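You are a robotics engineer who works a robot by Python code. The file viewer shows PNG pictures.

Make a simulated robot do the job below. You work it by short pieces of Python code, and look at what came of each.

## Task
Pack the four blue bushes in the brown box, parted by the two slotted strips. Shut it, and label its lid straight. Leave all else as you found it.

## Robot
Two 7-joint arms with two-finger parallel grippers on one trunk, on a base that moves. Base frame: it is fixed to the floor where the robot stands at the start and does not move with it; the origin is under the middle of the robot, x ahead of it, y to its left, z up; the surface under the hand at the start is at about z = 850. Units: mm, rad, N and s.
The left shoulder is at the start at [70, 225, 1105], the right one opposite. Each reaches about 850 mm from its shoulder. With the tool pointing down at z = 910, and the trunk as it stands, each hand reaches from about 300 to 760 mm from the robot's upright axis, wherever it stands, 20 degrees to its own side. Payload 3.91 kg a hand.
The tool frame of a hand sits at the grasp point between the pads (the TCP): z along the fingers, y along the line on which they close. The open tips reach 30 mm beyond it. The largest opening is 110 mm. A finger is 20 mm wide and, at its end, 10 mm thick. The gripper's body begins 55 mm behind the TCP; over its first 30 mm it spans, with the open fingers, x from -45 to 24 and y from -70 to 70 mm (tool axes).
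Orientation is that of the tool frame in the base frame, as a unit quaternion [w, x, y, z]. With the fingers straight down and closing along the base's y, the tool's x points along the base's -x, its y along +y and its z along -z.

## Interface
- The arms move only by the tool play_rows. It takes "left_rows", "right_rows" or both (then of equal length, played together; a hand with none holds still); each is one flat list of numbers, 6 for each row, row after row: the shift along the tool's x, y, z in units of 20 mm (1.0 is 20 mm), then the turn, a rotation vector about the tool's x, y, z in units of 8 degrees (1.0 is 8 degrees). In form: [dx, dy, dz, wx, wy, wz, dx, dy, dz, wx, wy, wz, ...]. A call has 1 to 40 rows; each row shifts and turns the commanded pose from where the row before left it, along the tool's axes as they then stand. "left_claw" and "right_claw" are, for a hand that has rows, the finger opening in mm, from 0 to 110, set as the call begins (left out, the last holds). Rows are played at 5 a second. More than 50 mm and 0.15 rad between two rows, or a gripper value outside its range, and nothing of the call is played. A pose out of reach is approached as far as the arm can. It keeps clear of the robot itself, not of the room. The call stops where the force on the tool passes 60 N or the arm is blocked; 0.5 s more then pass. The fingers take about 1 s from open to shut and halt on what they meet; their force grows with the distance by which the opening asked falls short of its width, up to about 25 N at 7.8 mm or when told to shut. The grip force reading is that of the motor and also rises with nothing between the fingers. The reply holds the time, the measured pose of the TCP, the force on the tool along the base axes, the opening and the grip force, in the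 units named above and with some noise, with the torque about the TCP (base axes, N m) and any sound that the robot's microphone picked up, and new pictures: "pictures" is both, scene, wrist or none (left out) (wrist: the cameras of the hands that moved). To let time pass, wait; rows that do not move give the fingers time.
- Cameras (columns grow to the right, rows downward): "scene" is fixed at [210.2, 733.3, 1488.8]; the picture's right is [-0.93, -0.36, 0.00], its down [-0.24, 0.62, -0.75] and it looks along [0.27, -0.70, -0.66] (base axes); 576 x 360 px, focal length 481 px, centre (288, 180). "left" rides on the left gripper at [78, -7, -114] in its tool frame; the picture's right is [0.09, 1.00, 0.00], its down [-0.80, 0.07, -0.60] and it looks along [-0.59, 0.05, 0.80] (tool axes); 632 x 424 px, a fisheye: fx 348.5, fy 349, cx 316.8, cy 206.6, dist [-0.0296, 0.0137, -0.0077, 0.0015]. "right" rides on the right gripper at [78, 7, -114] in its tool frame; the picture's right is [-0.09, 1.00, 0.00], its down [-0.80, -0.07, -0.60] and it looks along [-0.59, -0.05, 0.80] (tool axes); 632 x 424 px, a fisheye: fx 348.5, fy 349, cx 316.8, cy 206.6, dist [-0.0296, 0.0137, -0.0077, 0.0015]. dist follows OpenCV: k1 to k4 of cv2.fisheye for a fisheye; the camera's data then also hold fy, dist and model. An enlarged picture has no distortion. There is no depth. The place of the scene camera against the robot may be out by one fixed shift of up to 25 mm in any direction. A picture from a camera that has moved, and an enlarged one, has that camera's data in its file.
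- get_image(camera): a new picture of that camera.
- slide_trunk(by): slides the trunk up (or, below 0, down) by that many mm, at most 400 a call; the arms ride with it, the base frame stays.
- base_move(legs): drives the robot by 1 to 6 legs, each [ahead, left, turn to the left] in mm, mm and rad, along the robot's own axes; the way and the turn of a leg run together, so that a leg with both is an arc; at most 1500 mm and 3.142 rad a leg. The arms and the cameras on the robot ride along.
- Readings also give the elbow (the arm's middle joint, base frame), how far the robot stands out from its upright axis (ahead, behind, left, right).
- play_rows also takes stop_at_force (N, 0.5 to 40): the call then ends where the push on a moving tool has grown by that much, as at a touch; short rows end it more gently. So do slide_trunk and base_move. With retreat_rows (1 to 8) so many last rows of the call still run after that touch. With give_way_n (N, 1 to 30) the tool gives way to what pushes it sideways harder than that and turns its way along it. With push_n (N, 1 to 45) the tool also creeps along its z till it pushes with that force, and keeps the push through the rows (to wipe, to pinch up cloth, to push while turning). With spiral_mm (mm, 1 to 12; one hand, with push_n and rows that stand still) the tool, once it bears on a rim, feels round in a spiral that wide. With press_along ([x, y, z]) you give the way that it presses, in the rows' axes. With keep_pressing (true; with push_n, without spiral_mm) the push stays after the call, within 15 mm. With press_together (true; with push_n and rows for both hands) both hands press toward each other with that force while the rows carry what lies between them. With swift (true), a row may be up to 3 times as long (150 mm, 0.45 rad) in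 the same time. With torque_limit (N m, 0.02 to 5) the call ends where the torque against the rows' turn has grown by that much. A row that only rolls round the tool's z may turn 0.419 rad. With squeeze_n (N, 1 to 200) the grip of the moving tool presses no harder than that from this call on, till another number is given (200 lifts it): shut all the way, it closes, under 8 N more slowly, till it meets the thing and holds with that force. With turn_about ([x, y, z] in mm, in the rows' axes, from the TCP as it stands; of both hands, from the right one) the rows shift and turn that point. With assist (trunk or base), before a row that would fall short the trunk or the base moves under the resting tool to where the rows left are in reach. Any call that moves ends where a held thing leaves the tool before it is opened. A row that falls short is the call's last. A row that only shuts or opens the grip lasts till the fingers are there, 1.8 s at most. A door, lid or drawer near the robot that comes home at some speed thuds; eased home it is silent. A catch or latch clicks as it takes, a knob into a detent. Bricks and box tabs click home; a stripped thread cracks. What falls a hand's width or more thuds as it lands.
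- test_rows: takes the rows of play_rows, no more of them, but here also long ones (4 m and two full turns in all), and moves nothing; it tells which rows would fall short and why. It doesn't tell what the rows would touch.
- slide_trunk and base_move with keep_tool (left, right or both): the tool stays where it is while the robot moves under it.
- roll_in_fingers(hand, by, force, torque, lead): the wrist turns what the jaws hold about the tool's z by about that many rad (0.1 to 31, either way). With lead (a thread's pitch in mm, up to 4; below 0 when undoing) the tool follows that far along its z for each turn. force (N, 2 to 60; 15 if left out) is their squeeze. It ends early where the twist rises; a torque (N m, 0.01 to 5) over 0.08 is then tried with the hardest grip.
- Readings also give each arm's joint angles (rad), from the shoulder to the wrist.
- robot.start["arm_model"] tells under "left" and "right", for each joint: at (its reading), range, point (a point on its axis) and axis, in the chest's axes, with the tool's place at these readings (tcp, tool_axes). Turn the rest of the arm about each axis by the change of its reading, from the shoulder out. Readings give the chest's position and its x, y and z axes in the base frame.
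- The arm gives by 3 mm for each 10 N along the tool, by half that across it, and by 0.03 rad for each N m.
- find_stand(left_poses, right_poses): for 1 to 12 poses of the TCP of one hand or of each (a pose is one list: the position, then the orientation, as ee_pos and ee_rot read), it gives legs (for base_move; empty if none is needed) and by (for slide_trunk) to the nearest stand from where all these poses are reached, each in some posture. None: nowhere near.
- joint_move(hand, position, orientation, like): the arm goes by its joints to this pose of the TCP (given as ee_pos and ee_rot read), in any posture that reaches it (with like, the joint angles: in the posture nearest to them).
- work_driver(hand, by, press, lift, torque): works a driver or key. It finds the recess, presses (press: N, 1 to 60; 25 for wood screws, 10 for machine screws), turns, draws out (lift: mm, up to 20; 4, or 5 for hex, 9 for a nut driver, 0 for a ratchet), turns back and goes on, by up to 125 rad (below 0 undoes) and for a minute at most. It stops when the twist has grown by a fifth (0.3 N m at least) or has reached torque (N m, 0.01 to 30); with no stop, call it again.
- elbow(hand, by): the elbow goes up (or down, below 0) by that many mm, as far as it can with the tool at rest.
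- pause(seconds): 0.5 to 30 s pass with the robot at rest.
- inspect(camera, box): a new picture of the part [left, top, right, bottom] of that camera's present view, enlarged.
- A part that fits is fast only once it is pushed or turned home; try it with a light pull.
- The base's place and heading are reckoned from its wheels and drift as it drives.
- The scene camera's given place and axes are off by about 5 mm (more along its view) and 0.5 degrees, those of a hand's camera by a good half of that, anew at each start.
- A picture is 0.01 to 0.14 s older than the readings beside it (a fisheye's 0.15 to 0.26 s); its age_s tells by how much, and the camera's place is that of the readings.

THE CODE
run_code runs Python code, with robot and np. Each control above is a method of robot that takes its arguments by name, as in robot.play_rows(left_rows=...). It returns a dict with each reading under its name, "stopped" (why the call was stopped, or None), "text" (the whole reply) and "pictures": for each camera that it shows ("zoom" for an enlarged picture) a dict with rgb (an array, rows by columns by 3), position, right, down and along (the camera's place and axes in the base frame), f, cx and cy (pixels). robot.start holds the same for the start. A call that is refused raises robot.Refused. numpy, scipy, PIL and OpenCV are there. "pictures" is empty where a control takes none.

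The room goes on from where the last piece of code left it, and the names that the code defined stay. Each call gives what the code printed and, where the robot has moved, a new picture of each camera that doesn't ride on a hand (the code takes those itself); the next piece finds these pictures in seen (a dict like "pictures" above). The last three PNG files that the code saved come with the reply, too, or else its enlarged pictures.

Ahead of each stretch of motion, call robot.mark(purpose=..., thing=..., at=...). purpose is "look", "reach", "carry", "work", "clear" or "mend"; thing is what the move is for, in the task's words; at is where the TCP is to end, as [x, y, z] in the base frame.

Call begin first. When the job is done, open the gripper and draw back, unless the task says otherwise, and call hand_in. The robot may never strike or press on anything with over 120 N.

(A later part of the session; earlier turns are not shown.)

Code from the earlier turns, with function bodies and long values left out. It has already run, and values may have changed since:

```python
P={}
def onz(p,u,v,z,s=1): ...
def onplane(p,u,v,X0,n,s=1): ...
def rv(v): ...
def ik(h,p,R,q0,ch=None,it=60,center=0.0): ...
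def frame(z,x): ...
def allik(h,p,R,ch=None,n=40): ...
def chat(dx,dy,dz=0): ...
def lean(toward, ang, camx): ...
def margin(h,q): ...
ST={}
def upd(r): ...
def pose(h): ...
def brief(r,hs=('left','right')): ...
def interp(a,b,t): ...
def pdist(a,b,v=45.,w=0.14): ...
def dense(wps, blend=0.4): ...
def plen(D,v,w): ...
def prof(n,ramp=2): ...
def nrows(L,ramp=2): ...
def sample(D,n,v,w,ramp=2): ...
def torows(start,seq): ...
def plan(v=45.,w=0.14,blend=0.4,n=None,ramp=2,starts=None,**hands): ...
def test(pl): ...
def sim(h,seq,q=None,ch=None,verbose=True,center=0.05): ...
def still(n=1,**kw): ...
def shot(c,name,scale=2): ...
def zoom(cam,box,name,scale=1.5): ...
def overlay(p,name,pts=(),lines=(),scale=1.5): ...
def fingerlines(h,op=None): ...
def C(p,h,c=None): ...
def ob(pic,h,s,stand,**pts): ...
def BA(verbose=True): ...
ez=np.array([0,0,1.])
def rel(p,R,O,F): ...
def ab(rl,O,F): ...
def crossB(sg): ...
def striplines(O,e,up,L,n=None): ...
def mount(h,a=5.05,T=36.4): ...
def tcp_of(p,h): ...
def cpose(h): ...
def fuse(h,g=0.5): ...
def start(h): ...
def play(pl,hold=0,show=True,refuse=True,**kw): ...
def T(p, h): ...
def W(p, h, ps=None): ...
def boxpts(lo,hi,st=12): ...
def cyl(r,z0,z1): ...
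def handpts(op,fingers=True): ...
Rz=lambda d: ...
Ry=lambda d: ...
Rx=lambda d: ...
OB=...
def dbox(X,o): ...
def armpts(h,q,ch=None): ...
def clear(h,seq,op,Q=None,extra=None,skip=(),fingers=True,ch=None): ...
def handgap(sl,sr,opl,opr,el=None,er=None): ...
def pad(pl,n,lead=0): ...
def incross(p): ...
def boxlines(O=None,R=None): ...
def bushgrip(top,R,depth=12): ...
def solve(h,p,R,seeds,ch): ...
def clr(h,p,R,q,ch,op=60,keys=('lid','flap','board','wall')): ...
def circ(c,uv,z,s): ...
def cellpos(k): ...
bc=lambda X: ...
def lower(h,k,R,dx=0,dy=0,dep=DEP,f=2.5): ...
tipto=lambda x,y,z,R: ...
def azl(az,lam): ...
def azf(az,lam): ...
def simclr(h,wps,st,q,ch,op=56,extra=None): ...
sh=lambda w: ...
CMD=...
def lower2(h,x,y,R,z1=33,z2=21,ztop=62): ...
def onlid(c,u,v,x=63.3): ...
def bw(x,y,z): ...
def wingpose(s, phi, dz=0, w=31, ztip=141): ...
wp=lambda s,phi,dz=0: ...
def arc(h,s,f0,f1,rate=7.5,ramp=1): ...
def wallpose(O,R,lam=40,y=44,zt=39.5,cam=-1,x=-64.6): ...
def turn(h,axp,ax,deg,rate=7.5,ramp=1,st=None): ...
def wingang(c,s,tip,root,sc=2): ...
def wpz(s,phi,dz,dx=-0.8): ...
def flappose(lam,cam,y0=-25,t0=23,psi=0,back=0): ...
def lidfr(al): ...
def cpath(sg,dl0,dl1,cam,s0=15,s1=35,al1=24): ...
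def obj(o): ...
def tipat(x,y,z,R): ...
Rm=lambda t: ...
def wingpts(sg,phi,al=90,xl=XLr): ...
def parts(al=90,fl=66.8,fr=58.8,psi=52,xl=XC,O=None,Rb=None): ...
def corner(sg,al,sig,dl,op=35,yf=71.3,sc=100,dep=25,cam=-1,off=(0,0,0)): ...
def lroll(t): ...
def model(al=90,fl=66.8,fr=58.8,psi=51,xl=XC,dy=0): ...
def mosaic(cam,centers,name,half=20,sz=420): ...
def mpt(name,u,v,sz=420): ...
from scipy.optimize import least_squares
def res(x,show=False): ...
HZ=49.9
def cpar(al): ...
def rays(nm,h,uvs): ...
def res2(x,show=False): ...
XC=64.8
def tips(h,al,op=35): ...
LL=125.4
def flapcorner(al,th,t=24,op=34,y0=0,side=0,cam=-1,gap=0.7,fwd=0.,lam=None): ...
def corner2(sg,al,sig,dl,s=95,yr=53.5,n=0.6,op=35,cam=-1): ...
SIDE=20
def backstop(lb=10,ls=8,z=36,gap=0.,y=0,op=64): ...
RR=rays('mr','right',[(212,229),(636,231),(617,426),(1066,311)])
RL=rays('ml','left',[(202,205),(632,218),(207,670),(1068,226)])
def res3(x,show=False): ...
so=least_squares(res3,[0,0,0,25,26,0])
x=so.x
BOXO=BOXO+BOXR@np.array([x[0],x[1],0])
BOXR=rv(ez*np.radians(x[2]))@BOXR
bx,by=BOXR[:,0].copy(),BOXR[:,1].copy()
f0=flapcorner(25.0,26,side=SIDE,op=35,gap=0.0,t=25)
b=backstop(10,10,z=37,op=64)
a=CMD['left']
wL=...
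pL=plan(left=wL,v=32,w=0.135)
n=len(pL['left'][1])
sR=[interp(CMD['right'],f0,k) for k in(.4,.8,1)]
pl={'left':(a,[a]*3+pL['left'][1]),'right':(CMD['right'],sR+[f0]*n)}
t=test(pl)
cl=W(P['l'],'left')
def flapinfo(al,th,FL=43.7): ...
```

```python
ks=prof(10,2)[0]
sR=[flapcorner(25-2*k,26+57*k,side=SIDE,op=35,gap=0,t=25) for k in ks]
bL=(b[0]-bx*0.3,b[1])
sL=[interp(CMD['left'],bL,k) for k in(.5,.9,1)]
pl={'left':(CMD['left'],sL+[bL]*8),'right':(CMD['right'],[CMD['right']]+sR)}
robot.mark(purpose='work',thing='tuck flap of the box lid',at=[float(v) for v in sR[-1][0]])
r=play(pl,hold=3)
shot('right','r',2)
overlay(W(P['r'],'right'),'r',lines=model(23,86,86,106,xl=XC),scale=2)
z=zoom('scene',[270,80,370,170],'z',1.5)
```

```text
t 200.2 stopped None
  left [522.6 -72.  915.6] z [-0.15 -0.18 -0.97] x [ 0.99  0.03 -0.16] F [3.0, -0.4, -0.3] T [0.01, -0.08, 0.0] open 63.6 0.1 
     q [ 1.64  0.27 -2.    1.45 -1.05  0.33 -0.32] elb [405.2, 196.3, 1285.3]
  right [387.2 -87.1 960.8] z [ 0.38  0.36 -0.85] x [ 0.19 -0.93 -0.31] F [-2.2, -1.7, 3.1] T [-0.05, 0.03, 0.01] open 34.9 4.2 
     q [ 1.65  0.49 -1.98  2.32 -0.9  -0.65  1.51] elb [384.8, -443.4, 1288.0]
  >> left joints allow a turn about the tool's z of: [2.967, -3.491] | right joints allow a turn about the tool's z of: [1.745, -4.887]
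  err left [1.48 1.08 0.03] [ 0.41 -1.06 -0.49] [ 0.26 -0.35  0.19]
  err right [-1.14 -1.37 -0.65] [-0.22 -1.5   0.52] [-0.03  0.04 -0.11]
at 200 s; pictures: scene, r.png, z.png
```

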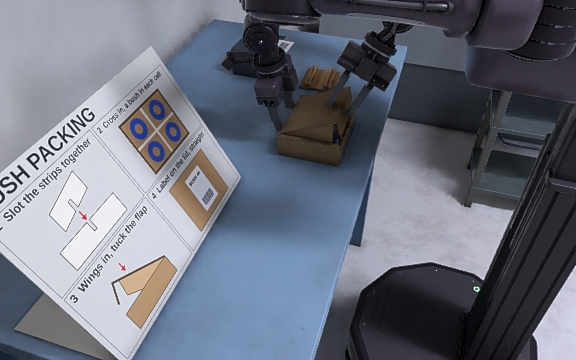

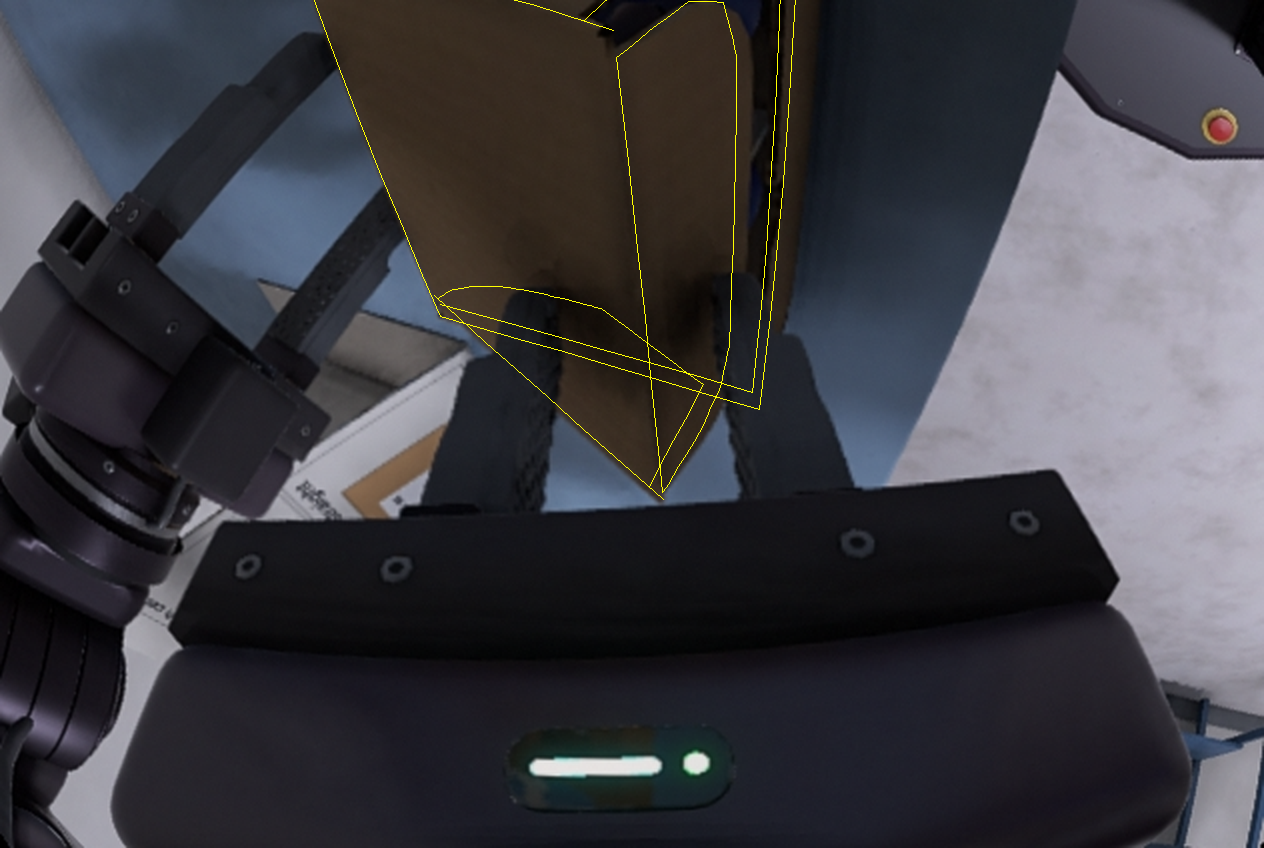

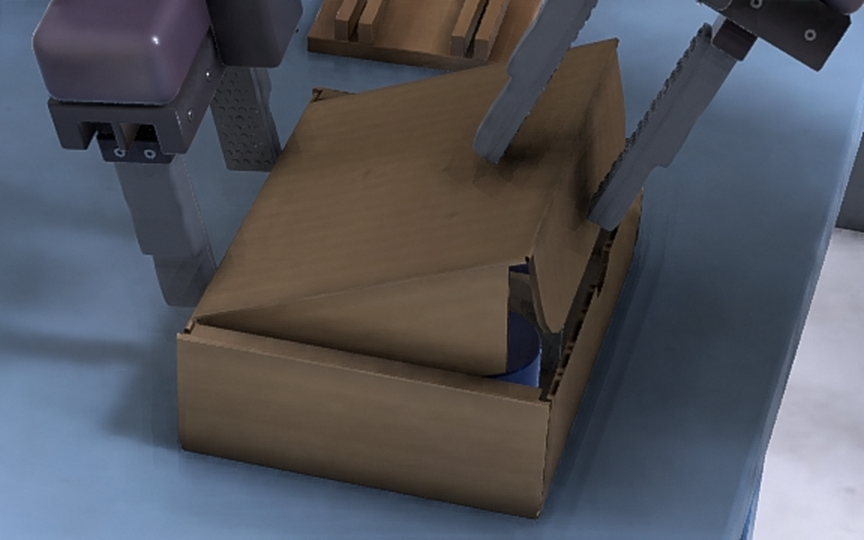

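```python
z=zoom('right',[335,0,425,130],'z',1.5)
z2=zoom('scene',[322,100,352,155],'z2',1.5)
print(np.asarray(z['rgb']).shape)
```

```text
(632, 632, 3)
at 200 s; pictures: z.png, z2.png
```

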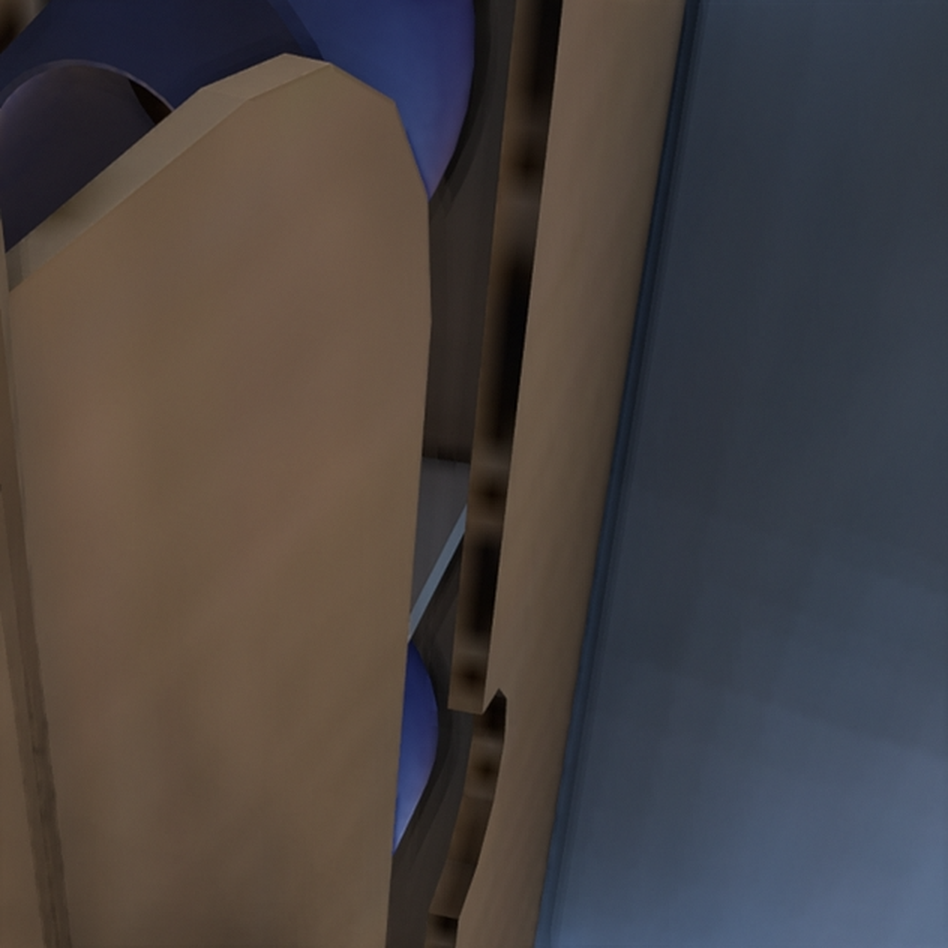

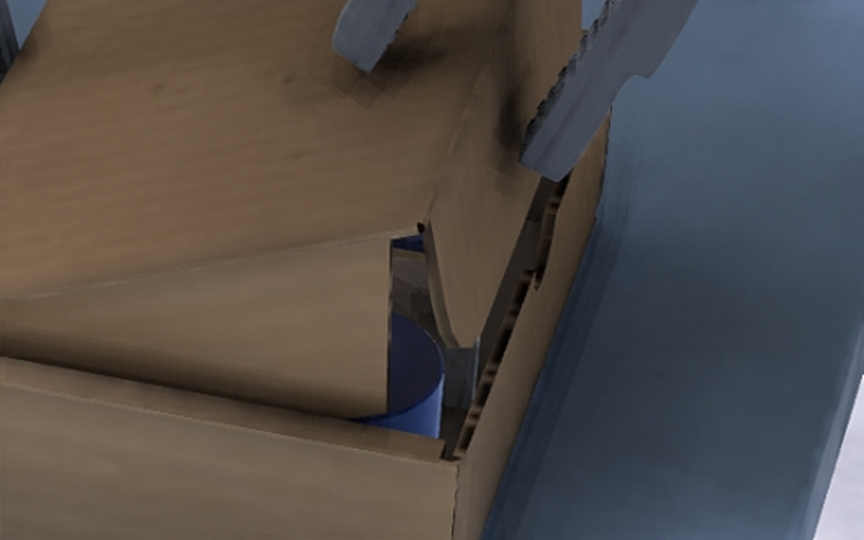

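```python
cz=W(P['z'],'right'); Z=BOXO[2]
for uv in[(431,322),(410,640),(388,945)]: print('tip',[np.round(bc(onz(cz,*uv,Z+zz,1.5)),1) for zz in(54,56,58)])
for uv in[(514,0),(482,322),(449,708)]: print('wall inner',np.round(bc(onz(cz,*uv,Z+50.3,1.5)),1))
for uv in[(561,0),(525,322),(484,711)]: print('wall outer',np.round(bc(onz(cz,*uv,Z+50.3,1.5)),1))
print('strip end at floor', np.round(bc(onz(cz,469,462,Z+3,1.5)),1),' strip edge',np.round(bc(onplane(cz,410,635,bw(0,-1.2,0),by,1.5)),1),np.round(bc(onplane(cz,466,510,bw(0,-1.2,0),by,1.5)),1))
print('crease',np.round(bc(onz(cz,8,290,Z+98.5,1.5)),1))
```

```text
tip [array([-58.8, -43.2,  54. ]), array([-59.3, -44.4,  56. ]), array([-59.8, -45.5,  58. ])]
tip [array([-59.1, -18.9,  54. ]), array([-59.6, -20.5,  56. ]), array([-60.1, -22. ,  58. ])]
tip [array([-59.3,  12.8,  54. ]), array([-59.8,  10.8,  56. ]), array([-60.3,   8.8,  58. ])]
wall inner [-61.3 -60.7  50.3]
wall inner [-61.3 -41.6  50.3]
wall inner [-61.8 -10.6  50.3]
wall outer [-64.1 -60.9  50.3]
wall outer [-64.2 -42.   50.3]
wall outer [-64.6 -10.9  50.3]
strip end at floor [-50.3  -1.4   3. ]  strip edge [-52.8  -1.2  29.9] [-52.1  -1.2  10.3]
crease [-50.4 -67.1  98.5]
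at 200 s; pictures: none, as the robot has not moved
```

```python
BOXO=BOXO+bx*1.6; OB['box']=(BOXO,BOXR)+tuple(OB['box'][2:])
def thfor(al,xt=-59.9):
    cx=XC-LL*np.cos(np.radians(al)); return np.degrees(np.arccos((cx-xt-1.5)/43.7))
als=[22.7,22,21,19.8,18.6,17.5,17]
sR=[flapcorner(al,thfor(al)+1,side=SIDE,op=35,gap=0,t=25) for al in als]
print([np.round(bc(s[0])-bc(CMD['right'][0]),1) for s in sR])
robot.mark(purpose='work',thing='tuck flap of the box lid',at=[float(v) for v in sR[-1][0]])
r=play({'right':(CMD['right'],sR)},hold=2)
print(ST['left_ft_force'])
z=zoom('right',[335,0,425,130],'z',1.3)
z2=zoom('scene',[300,95,360,160],'z2',1.5)
```

```text
[array([ 0.3,  0.4, -0.4]), array([-0.4,  0.4, -1.9]), array([-1.4,  0.4, -4. ]), array([-2.5,  0.4, -6.5]), array([-3.7,  0.4, -9.1]), array([ -4.7,   0.4, -11.4]), array([ -5.2,   0.4, -12.5])]
t 202.4 stopped None
  right [381.6 -87.  949.2] z [ 0.47  0.37 -0.8 ] x [ 0.23 -0.93 -0.3 ] F [-2.3, 0.1, 2.2] T [0.05, 0.11, 0.01] open 35.6 0.8 
     q [ 1.6   0.47 -2.05  2.34 -0.82 -0.86  1.43] elb [388.1, -438.7, 1270.6]
  >> right joints allow a turn about the tool's z of: [4.014, -3.316]
  err right [-1.37 -0.99  0.26] [-1.16 -0.71  1.04] [0.24 0.14 0.23]
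[3.8, -0.4, -0.6]
at 202 s; pictures: scene, z.png, z2.png
```

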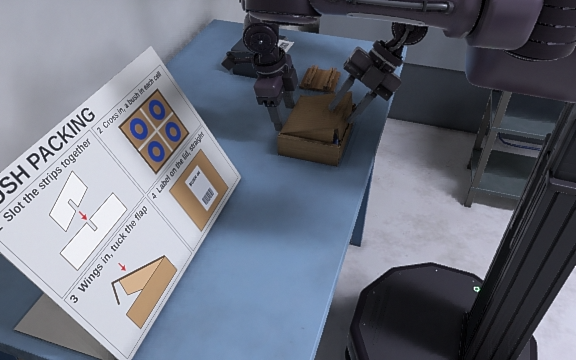

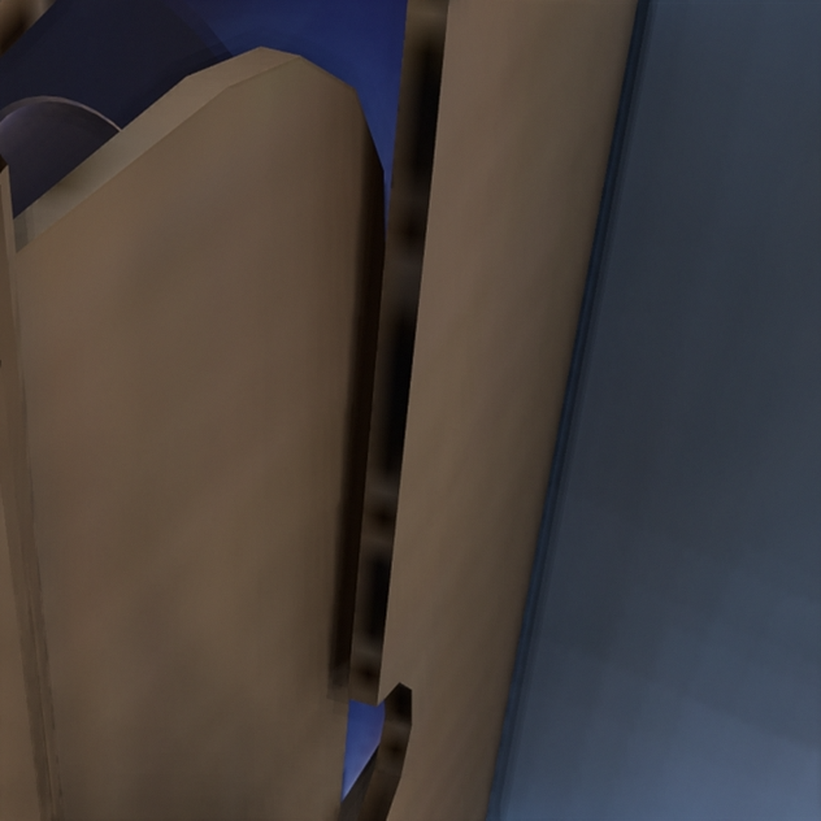

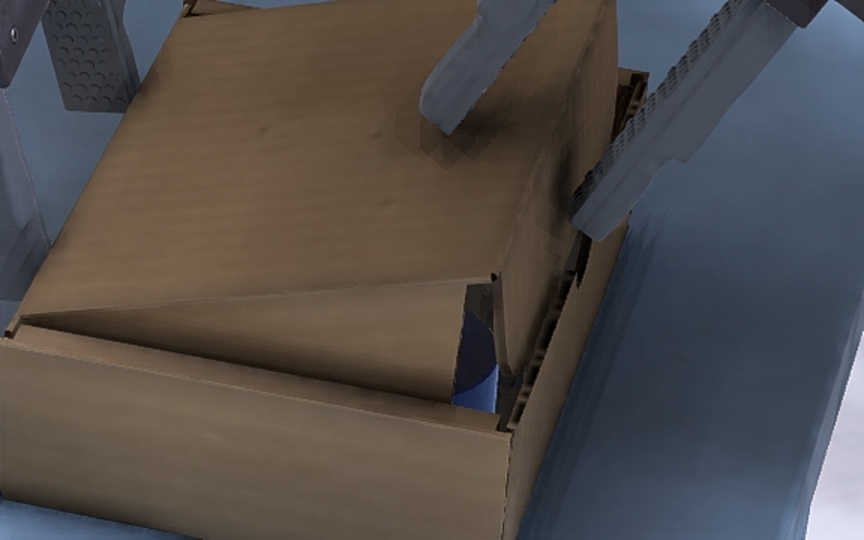

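```python
p0,R0=CMD['right']; rt=np.array([10,-17.5,30.]); X0=p0+R0@rt; H=bw(XC,0,HZ); es,en=lidfr(17); print((X0-H)@es,(X0-H)@en,bc(X0))
lean0=np.degrees(np.arcsin(-R0[:,1]@ez)); print(lean0)
ks=prof(9,1)[0]; sR=[]
for k in ks:
    al=17-14.5*k; e=min(1,k/0.8)
    R=rv(by*np.radians((lean0+2)*e))@R0
    X=H+rv(-by*np.radians(17-al))@(X0-H); sR.append((X-R@rt,R))
    print(round(al,1),np.round(bc(X),1),'front',np.round(bc(sR[-1][0]+R@np.array([10,17.5,30])),1),np.round(bc(sR[-1][0]+R@np.array([10,28,30])),1))
pl={'right':(CMD['right'],sR)}; test(pl); handgap([CMD['left']]*len(sR),sR,64,35)
```

```text
98.10741180232205 1.5543630233914276 [-28.57  -0.17  80.07]
31.298408085290628
16.1 [-29.   -0.2  78.6] front [-59.7  -0.2  61.8] [-68.9  -0.2  56.7]
14.3 [-29.9  -0.2  75.6] front [-62.   -0.2  61.7] [-71.6  -0.2  57.5]
12.5 [-30.7  -0.2  72.6] front [-63.9  -0.2  61.6] [-73.9  -0.2  58.3]
10.7 [-31.3  -0.2  69.6] front [-65.4  -0.2  61.6] [-75.6  -0.2  59.3]
8.8 [-31.9  -0.2  66.5] front [-66.6  -0.2  61.7] [-77.   -0.2  60.3]
7.0 [-32.4  -0.2  63.5] front [-67.3  -0.2  61.8] [-77.8  -0.2  61.3]
5.2 [-32.8  -0.2  60.4] front [-67.7  -0.2  61.6] [-78.2  -0.2  62. ]
3.4 [-33.   -0.2  57.3] front [-68.   -0.2  58.5] [-78.5  -0.2  58.9]
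2.5 [-33.1  -0.2  55.7] front [-68.1  -0.2  57. ] [-78.6  -0.2  57.3]
TEST n= 9 every row is in reach
hand gap [80 79 71 62 54 45 36 36 36]
at 202 s; pictures: scene
```

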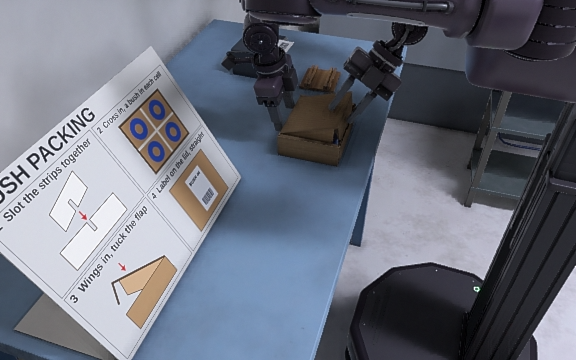

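```python
e=sR[-1]; sR2=sR+[(e[0]-ez*d,e[1]) for d in(1.6,3.0,4.2,5.4,6.6,7.8)]
pl={'right':(CMD['right'],sR2)}
robot.mark(purpose='work',thing='box lid',at=[float(v) for v in sR2[-3][0]])
r=play(pl,stop_at_force=7)
print(r['text'][:300]); p,R=CMD['right']; print('rear tip',bc(p+R@rt), ST['left_ft_force'])
shot('right','r',1.5)
z2=zoom('scene',[270,90,360,170],'z2',1.5)
```

```text
t 205.7 stopped None
  right [394.2 -85.9 930.8] z [-0.04  0.34 -0.94] x [ 0.03 -0.94 -0.34] F [0.2, -0.9, 1.9] T [0.0, -0.09, -0.01] open 34.5 0.1 
     q [ 1.58  0.51 -1.93  2.05 -0.9  -0.08  1.43] elb [383.6, -446.4, 1273.4]
  >> right joints allow a turn about the tool's z of: [1.745, -4.712]
  err right [ 1.22 -0.18 -0.48] [ 0.19 -0.41  0.85] [ 0.07 -0.24 -0.41]
time_s: 205.7
left_ee_pos: [521.9, -74.0, 916.7]
left_ee_rot: [0.088, 0.993, 0.02, -0.082]
left_ft_force: [-0.4, -0.1, -0.2]
left_ft_torque: [0.01, 0.01, -0.02]
left_opening: 63.6
left_finger_force: 0.1
left_joint angles: [1.635, 0.269, -2.007, 1.447, -1.049, 0.323, -0.321]
left_elbow: [407.3, 196.8
rear tip [-32.89  -0.29  48.01] [-0.4, -0.1, -0.2]
at 206 s; pictures: scene, r.png, z2.png
```

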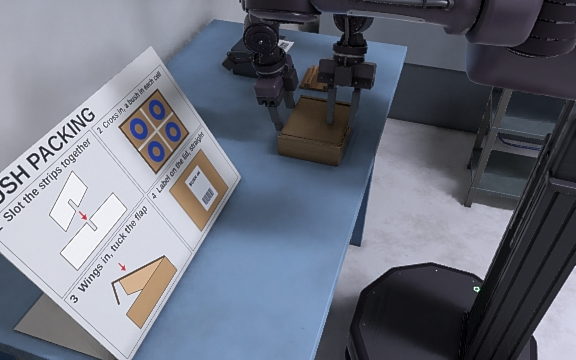

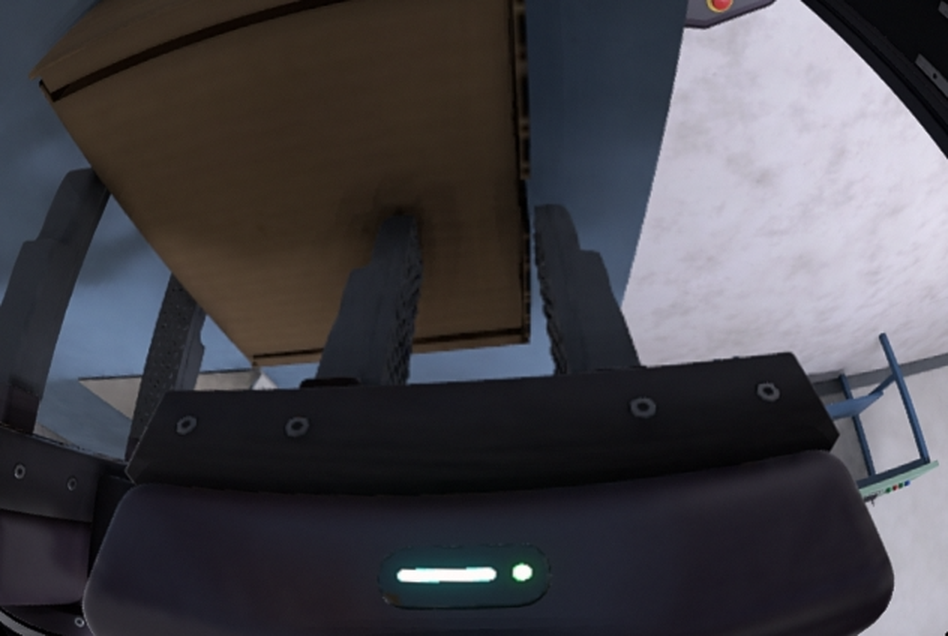

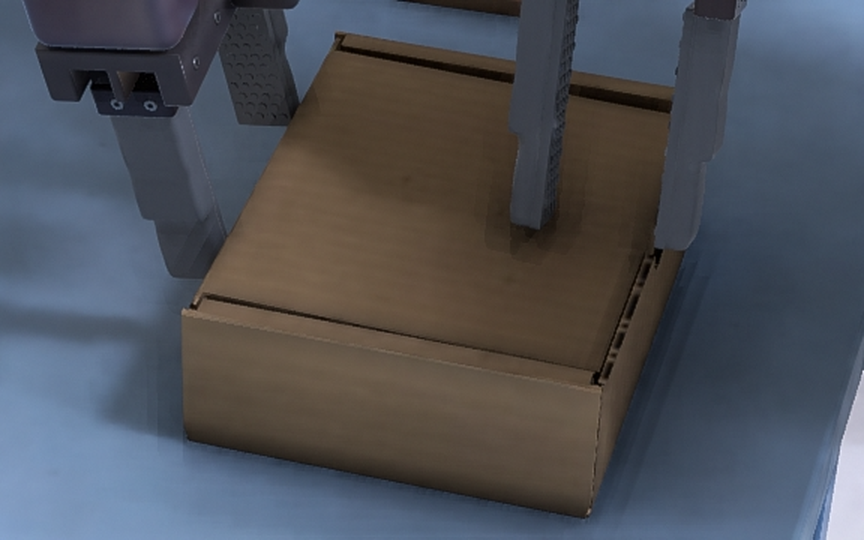

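```python
OB.update(parts(-1.5,86,86,88,xl=XC))
print({k:OB[k] for k in('rack','disp','label','table')})
LAB0=np.array([602.35,-332.4,926.]); LYAW=0.6
def labgrip(E,yaw,pitch,cam,az=0,dep=15):
    # E: middle of the label's near edge; label plane pitched down (far end lower) by pitch; hand yawed az in that plane
    Ryw=rv(ez*np.radians(yaw)); a=np.radians(pitch)
    f=Ryw@np.array([np.cos(a),0,-np.sin(a)]); l=Ryw@np.array([0,1.,0]); c,s=np.cos(np.radians(az)),np.sin(np.radians(az))
    z=f*c+l*s; x=cam*(l*c-f*s)
    return E+f*dep-30*z,frame(z,x)
BYAW=np.degrees(np.arctan2(bx[1],bx[0]))
for dx,dz in((0,0),(0,100),(-100,0),(-150,0),(-200,0),(-150,-100)):
  for cam in(1,-1):
    for az in(0,30):
      g=labgrip(LAB0,LYAW,14,cam,az); pz=labgrip(bw(-44,0,51+23),BYAW,14,cam,az)
      a=CMD['right']; ch=chat(dx,0,dz)
      a1=(a[0]+ez*60+np.array([dx,0,dz]),a[1])
      pl=plan(right=[(g[0]-g[1][:,2]*50,g[1]),g,(g[0]+ez*50-bx*40,g[1]),(pz[0]+ez*40,pz[1]),pz],starts={'right':a1},w=0.145)
      Q,em,m=sim('right',[a1]+pl['right'][1],ch=ch,center=0.1,verbose=False)
      print(dx,dz,cam,az,len(Q),'err %.0f m %.2f'%(em,m),np.round(Q[-1],2))
```

```text
{'rack': (array([ 513., -323.,  852.]), array([[ 0.99, -0.1 ,  0.  ],
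       [ 0.1 ,  0.99,  0.  ],
       [ 0.  ,  0.  ,  1.  ]]), [-46, -50, 0], [46, 50, 20]), 'disp': (array([0., 0., 0.]), array([[1., 0., 0.],
       [0., 1., 0.],
       [0., 0., 1.]]), [634, -397, 850], [748, -272, 925]), 'label': (array([0., 0., 0.]), array([[1., 0., 0.],
       [0., 1., 0.],
       [0., 0., 1.]]), [600, -367, 924], [695, -303, 928]), 'table': (array([0., 0., 0.]), array([[ 1.  , -0.05,  0.  ],
       [ 0.05,  1.  ,  0.  ],
       [ 0.  ,  0.  ,  1.  ]]), [300, -620, 820], [925, 620, 852])}
0 0 1 0 33 err 0 m 0.26 [-0.4   0.2  -1.14  1.97  1.09 -0.02  1.4 ]
0 0 1 30 31 err 0 m 0.22 [-0.07  0.78 -1.27  2.14  0.71 -0.15  1.94]
0 0 -1 0 22 err 0 m 0.07 [-0.35  0.22 -1.19  1.96  1.15 -0.04 -1.72]
0 0 -1 30 22 err 0 m 0.21 [ 0.19  0.81 -1.56  2.12  0.88 -0.21 -1.12]
0 100 1 0 33 err 0 m 0.34 [-0.36  0.15 -1.07  1.61  1.03  0.1   1.68]
0 100 1 30 31 err 0 m 0.39 [-0.28  0.58 -1.    1.8   0.49  0.12  1.93]
0 100 -1 0 22 err 0 m 0.16 [-0.26  0.2  -1.2   1.58  1.16  0.02 -1.4 ]
0 100 -1 30 22 err 0 m 0.27 [ 0.1   0.67 -1.51  1.76  0.85 -0.01 -0.99]
-100 0 1 0 33 err 0 m 0.34 [-0.1   0.18 -1.08  1.83  1.05 -0.26  1.52]
-100 0 1 30 31 err 0 m 0.34 [-0.17  0.54 -0.76  1.99  0.22 -0.19  1.97]
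-100 0 -1 0 23 err 0 m 0.09 [ 0.06  0.25 -1.26  1.8   1.21 -0.37 -1.53]
-100 0 -1 30 22 err 0 m 0.32 [ 0.46  0.78 -1.54  1.96  0.7  -0.32 -0.83]
-150 0 1 0 33 err 0 m 0.39 [ 0.02  0.16 -1.04  1.73  0.99 -0.34  1.6 ]
-150 0 1 30 31 err 0 m 0.40 [-0.13  0.38 -0.59  1.88  0.01 -0.2   1.93]
-150 0 -1 0 23 err 0 m 0.09 [ 0.35  0.29 -1.43  1.68  1.25 -0.59 -1.33]
-150 0 -1 30 22 err 0 m 0.36 [ 0.57  0.74 -1.52  1.85  0.59 -0.32 -0.7 ]
-200 0 1 0 33 err 0 m 0.40 [ 0.12  0.12 -0.98  1.62  0.89 -0.39  1.67]
-200 0 1 30 31 err 0 m 0.40 [-0.03  0.27 -0.49  1.74 -0.12 -0.2   1.92]
-200 0 -1 0 23 err 0 m 0.21 [ 0.67  0.31 -1.67  1.55  1.21 -0.82 -1.03]
-200 0 -1 30 23 err 0 m 0.39 [ 0.66  0.69 -1.49  1.72  0.49 -0.3  -0.59]
-150 -100 1 0 33 err 0 m 0.18 [ 0.12  0.14 -1.09  1.97  1.15 -0.55  1.34]
-150 -100 1 30 31 err 0 m 0.25 [-0.06  0.44 -0.57  2.13 -0.03 -0.47  2.04]
-150 -100 -1 0 23 err 0 m 0.12 [ 1.66  0.18 -2.44  2.01  0.78 -1.63  0.07]
-150 -100 -1 30 22 err 0 m 0.32 [ 0.77  0.86 -1.53  2.12  0.49 -0.55 -0.61]
at 206 s; pictures: none, as the robot has not moved
```

```python
AZ=25; PG=12
g=labgrip(LAB0,LYAW,PG,-1,AZ,dep=14); g=(g[0]+ez*(926-(g[0]+24*g[1][:,2])[2]),g[1])
pre=(g[0]-g[1][:,2]*38,g[1])
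a=CMD['right']
wR=[(a[0]+ez*45-by*8,interp(a,g,0.04)[1]),(np.array([455.,-270,1010]),interp(a,g,0.6)[1]),(pre[0]-g[1][:,2]*25+ez*18,interp(a,g,0.97)[1]),pre]
Rv=frame(-ez,bx); hov=(bw(35,0,102)-30*Rv[:,2],Rv); l=CMD['left']
wL=[(l[0]+bx*10+ez*40,l[1]),(bw(75,0,140),interp(l,hov,0.7)[1]),hov]
pR=plan(right=wR,v=45,w=0.145); pL=plan(left=wL,v=28,w=0.14); n=len(pR['right'][1]); print(n,len(pL['left'][1]))
pl={'right':pR['right'],'left':pad(pL,n,lead=3)['left']}
QR,_,_=sim('right',pl['right'][1]+[g],center=0.1); QL,_,_=sim('left',pl['left'][1],center=0.1)
clear('right',pl['right'][1][1:]+[g],26,QR[1:]); clear('left',pl['left'][1][4:],64,QL[4:]); handgap(pl['left'][1],pl['right'][1],64,35)
pz=labgrip(bw(-44,0,50+26),BYAW,17,-1,AZ,dep=14)
p3=plan(right=[g,(g[0]+ez*40-bx*45,g[1]),(pz[0]+ez*40,pz[1]),pz],starts={'right':pre},w=0.145,v=48)
test(pl); test({'right':(a,pl['right'][1]+p3['right'][1])})
Q3,_,_=sim('right',p3['right'][1],q=QR[-1],center=0.1); clear('right',p3['right'][1][3:],3,Q3[3:]); print(np.round(armpts('right',Q3[-1],None)[::6]))
```

```text
13 7
sim right maxerr 0.0 min margin 0.05 [ 1.34  1.46 -1.78  2.46 -0.43 -0.5   0.37] end [ 0.74  1.2  -1.64  1.74  0.62  0.   -0.31]
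sim left maxerr 0.0 min margin 0.24 [ 1.8   0.23 -1.93  1.63 -1.22  0.23 -0.12] end [ 1.85  0.21 -1.99  1.73 -1.17  0.21 -0.01]
clear right {'lid': (41.0, 0), 'flap': (43.0, 0), 'box': (38.0, 0), 'rack': (14.0, 12), 'disp': (16.0, 12), 'label': (9.0, 12), 'table': (31.0, 12), 'wr': (53.0, 2)}
clear left {'lid': (5.0, 0), 'box': (4.0, 0), 'table': (48.0, 0), 'wl': (39.0, 0), 'wr': (42.0, 0)}
hand gap [ 38  47  59  67  76  93 107 129 157 183 214 222 220]
TEST n= 13 every row is in reach
TEST n= 24 every row is in reach
sim right maxerr 0.0 min margin 0.23 [ 0.29  0.96 -1.57  2.29  0.92 -0.37 -1.07] end [ 0.11  0.75 -1.52  2.15  0.95 -0.3  -1.22]
clear right {'lid': (11.0, 7), 'flap': (16.0, 7), 'box': (9.0, 7), 'rack': (53.0, 0), 'label': (63.0, 0), 'table': (37.0, 7), 'wl': (63.0, 7), 'wr': (52.0, 7)}
[[ 115. -315. 1277.]
 [ 138. -477. 1078.]
 [ 151. -381. 1016.]
 [ 163. -227.  979.]]
at 206 s; pictures: scene
```

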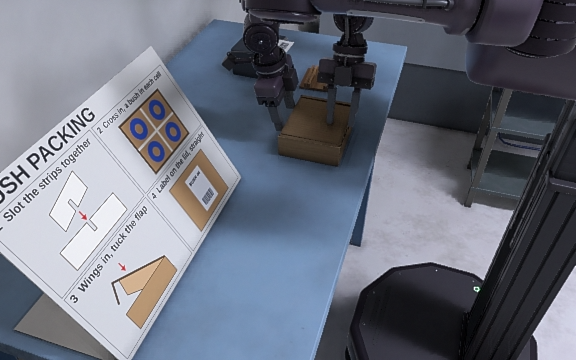

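```python
a=CMD['right']; up=(a[0]+ez*40-by*6,a[1])
robot.mark(purpose='clear',thing='box lid',at=[float(v) for v in up[0]])
r=play(plan(right=[up],v=20,ramp=1),hold=2,right_claw=26)
shot('right','r',1.5)
z2=zoom('scene',[270,90,360,170],'z2',1.5)
```

```text
t 207.6 stopped None
  right [394.8 -89.6 971.1] z [-0.05  0.34 -0.94] x [ 0.03 -0.94 -0.34] F [0.1, 0.4, 0.1] T [0.0, 0.02, 0.01] open 25.7 0.1 
     q [ 1.65  0.55 -1.86  2.1  -0.97 -0.01  1.49] elb [378.9, -456.2, 1292.6]
  >> right joints allow a turn about the tool's z of: [1.571, -4.712]
  err right [ 1.29  2.2  -0.23] [ 0.52  3.15 -0.5 ] [-0.05  0.06 -0.08]
at 208 s; pictures: scene, r.png, z2.png
```

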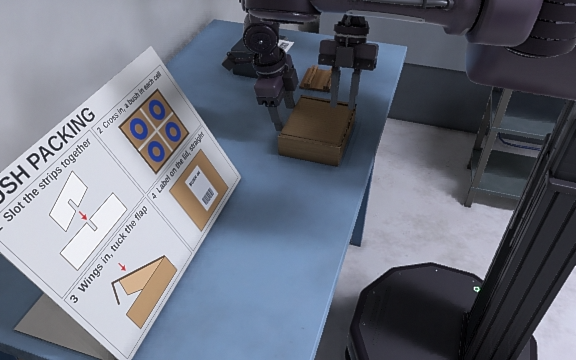

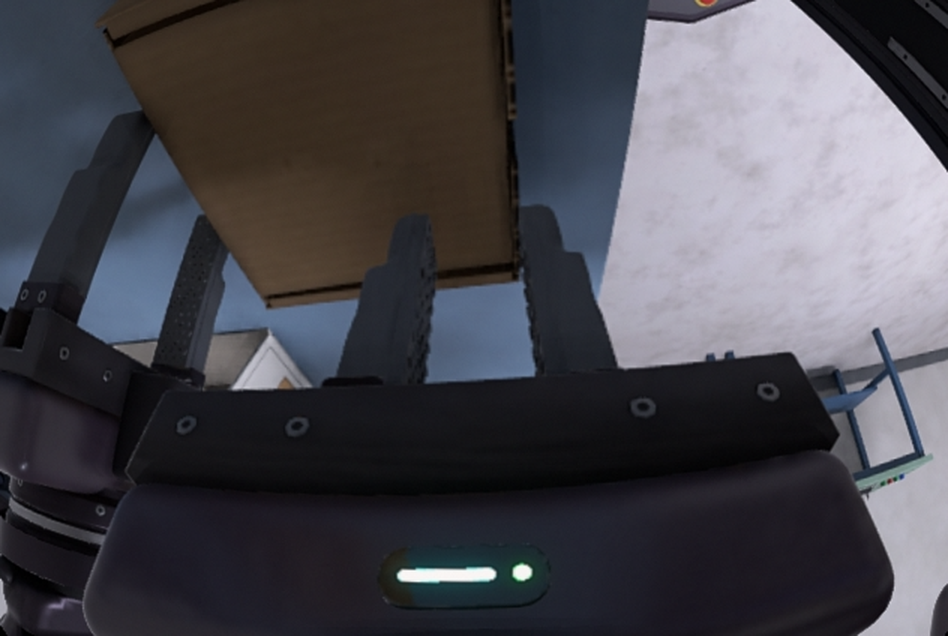

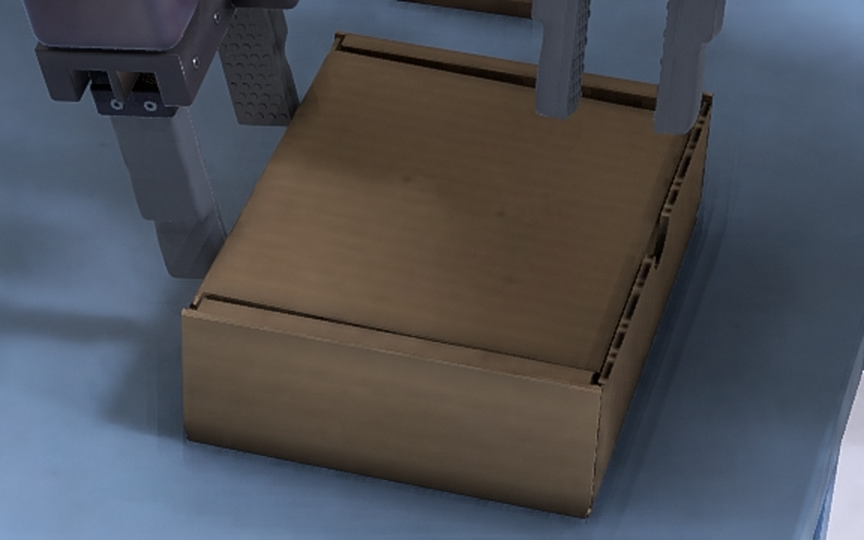

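```python
a=CMD['right']; l=CMD['left']
wR=[(np.array([480.,-255,1005]),interp(a,g,0.5)[1]),(pre[0]-g[1][:,2]*18+ez*20,interp(a,g,0.96)[1]),pre]
wL=[(l[0]+bx*16+ez*42,l[1]),(bw(80,0,138),interp(l,hov,0.7)[1]),hov]
pR=plan(right=wR,v=42,w=0.14); pL=plan(left=wL,v=24,w=0.14); n=len(pR['right'][1]); print(n,len(pL['left'][1]))
pl={'right':pR['right'],'left':pad(pL,n,lead=2)['left']}
QR,_,_=sim('right',pl['right'][1],center=0.1); QL,_,_=sim('left',pl['left'][1],center=0.1)
clear('right',pl['right'][1],26,QR); clear('left',pl['left'][1][3:],64,QL[3:]); handgap(pl['left'][1],pl['right'][1],64,26)
t=test(pl); assert 'every row' in t['text']
robot.mark(purpose='reach',thing='label',at=[float(v) for v in g[0]])
r=play(pl,hold=2)
shot('right','r',2); shot('left','l',2)
```

```text
13 8
sim right maxerr 0.0 min margin 0.16 [ 1.44  1.31 -1.77  2.35 -0.63 -0.43  0.59] end [ 0.72  1.3  -1.69  1.83  0.68  0.03 -0.33]
sim left maxerr 0.0 min margin 0.25 [ 1.78  0.23 -1.93  1.55 -1.22  0.27 -0.19] end [ 1.85  0.21 -1.99  1.73 -1.17  0.21 -0.01]
clear right {'lid': (42.0, 0), 'flap': (44.0, 0), 'box': (39.0, 0), 'rack': (22.0, 12), 'disp': (48.0, 12), 'label': (17.0, 12), 'table': (38.0, 12), 'wr': (50.0, 2)}
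clear left {'lid': (7.0, 0), 'box': (6.0, 0), 'table': (44.0, 0), 'wl': (40.0, 0), 'wr': (42.0, 0)}
hand gap [ 44  54  61  68  83  99 120 139 161 185 212 221 220]
TEST n= 13 every row is in reach
t 211.2 stopped None
  right [ 554.6 -361.8  938.9] z [ 0.88  0.43 -0.19] x [ 0.42 -0.9  -0.09] F [-0.2, -0.1, -0.2] T [0.01, 0.0, -0.03] open 25.7 0.2 
     q [ 1.1   1.28 -2.14  1.84  0.79 -0.02 -0.27] elb [198.7, -599.1, 1219.8]
  left [477.  -80.4 983.9] z [-0.   -0.01 -1.  ] x [ 1.    0.05 -0.  ] F [-0.4, 0.0, -1.0] T [-0.03, -0.02, -0.01] open 63.6 0.1 
     q [ 1.8   0.24 -1.92  1.74 -1.24  0.17 -0.03] elb [405.0, 186.9, 1338.0]
  >> left joints allow a turn about the tool's z of: [3.316, -2.967] | right joints allow a turn about the tool's z of: [3.316, -2.793]
  err right [-1.47 -0.18  1.22] [-0.87 -0.83  1.4 ] [0.13 0.19 0.01]
  err left [-0.34 -0.19  0.76] [ 1.13 -1.    1.75] [-0.35  0.11 -0.24]
at 211 s; pictures: scene, r.png, l.png
```

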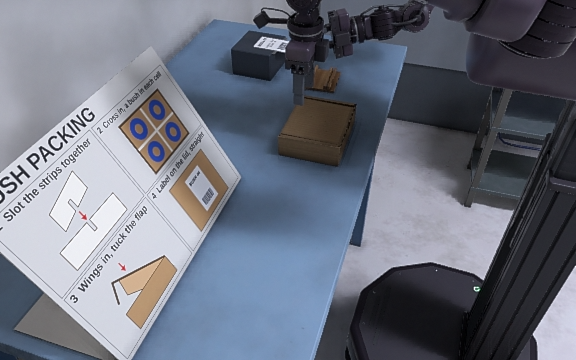

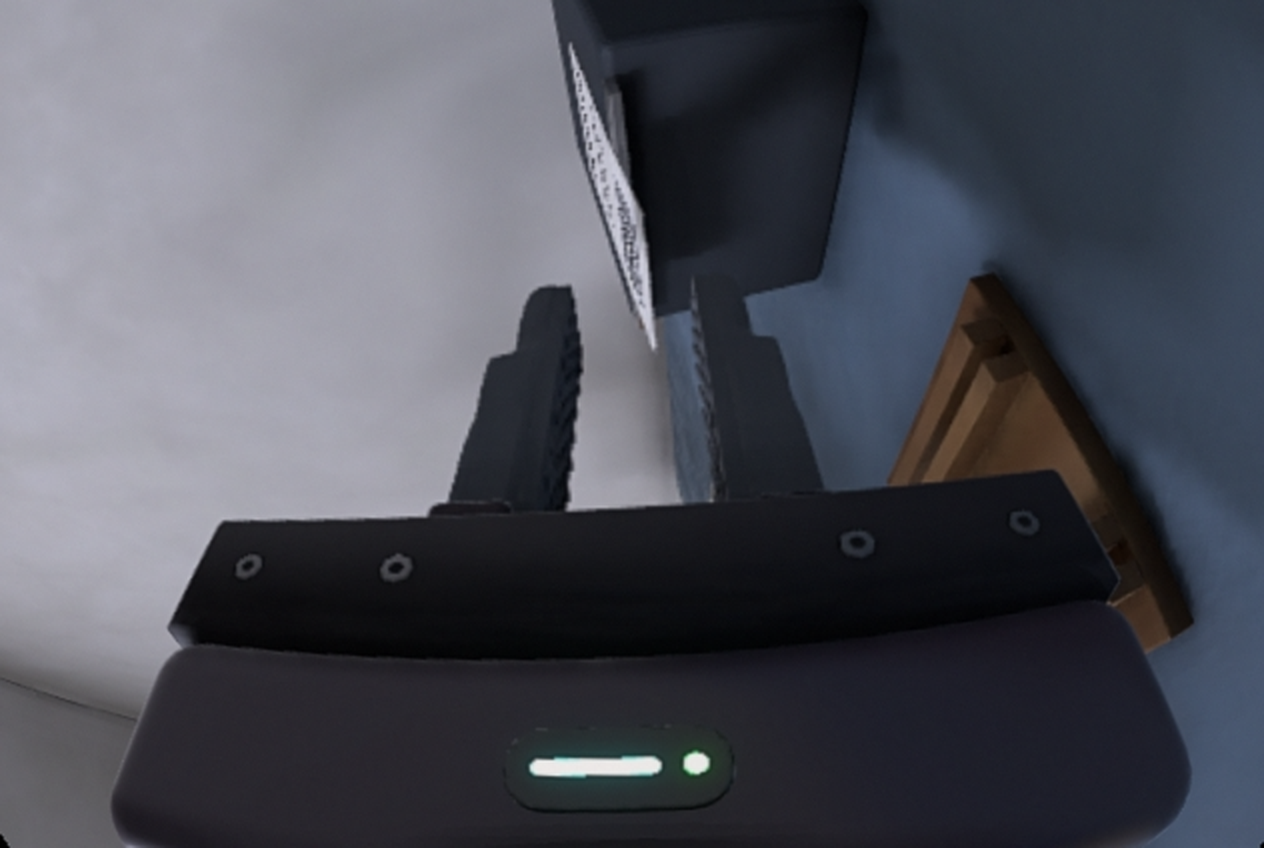

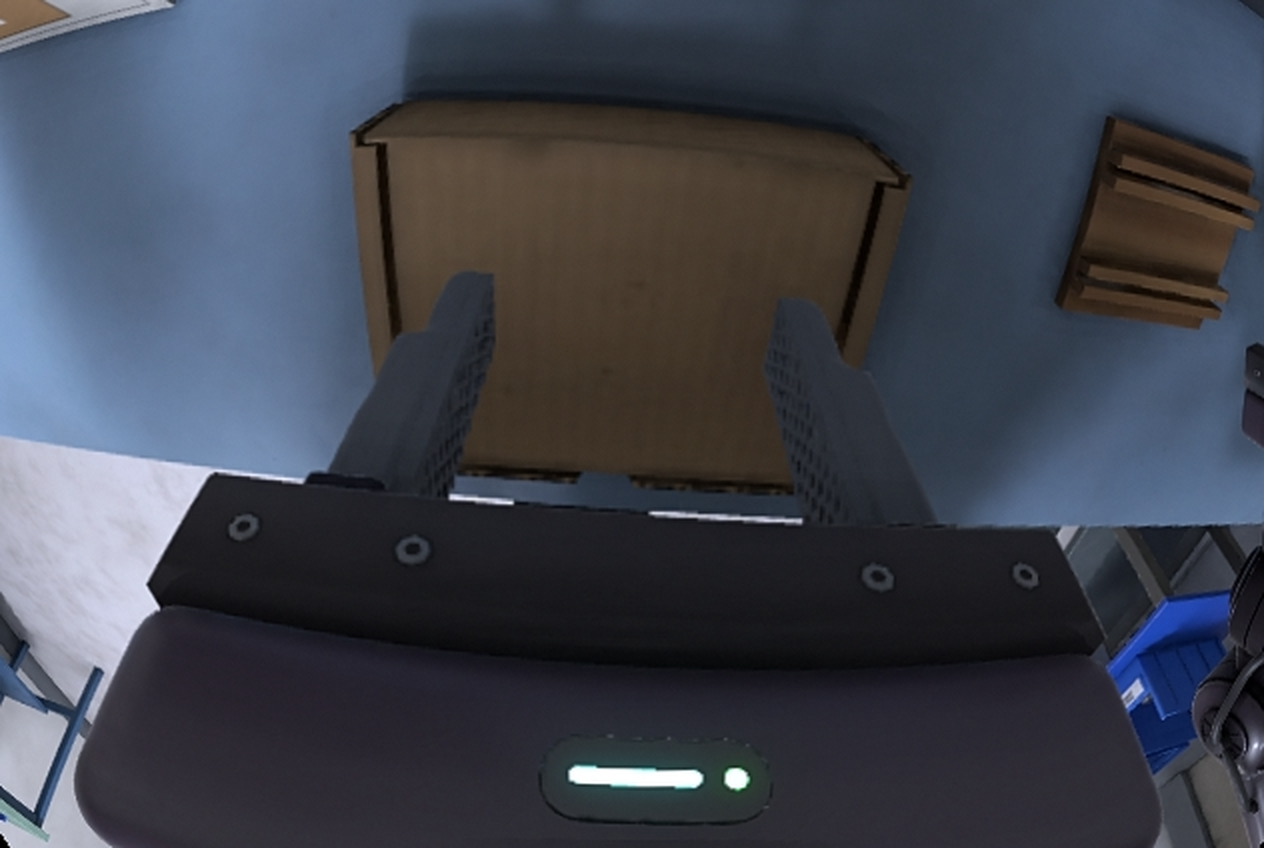

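```python
cr=W(P['r'],'right')
LC=[np.array(v,float) for v in[(695,-361.7,926),(602.8,-362.4,926),(601.9,-302.4,926),(694,-301.2,926)]]
overlay(cr,'o',lines=[LC+LC[:1]],scale=2)
z=zoom('right',[250,10,390,190],'z',1.5)
z2=zoom('scene',[232,18,312,68],'z2',2)
```

```text
at 211 s; pictures: o.png, z.png, z2.png
```

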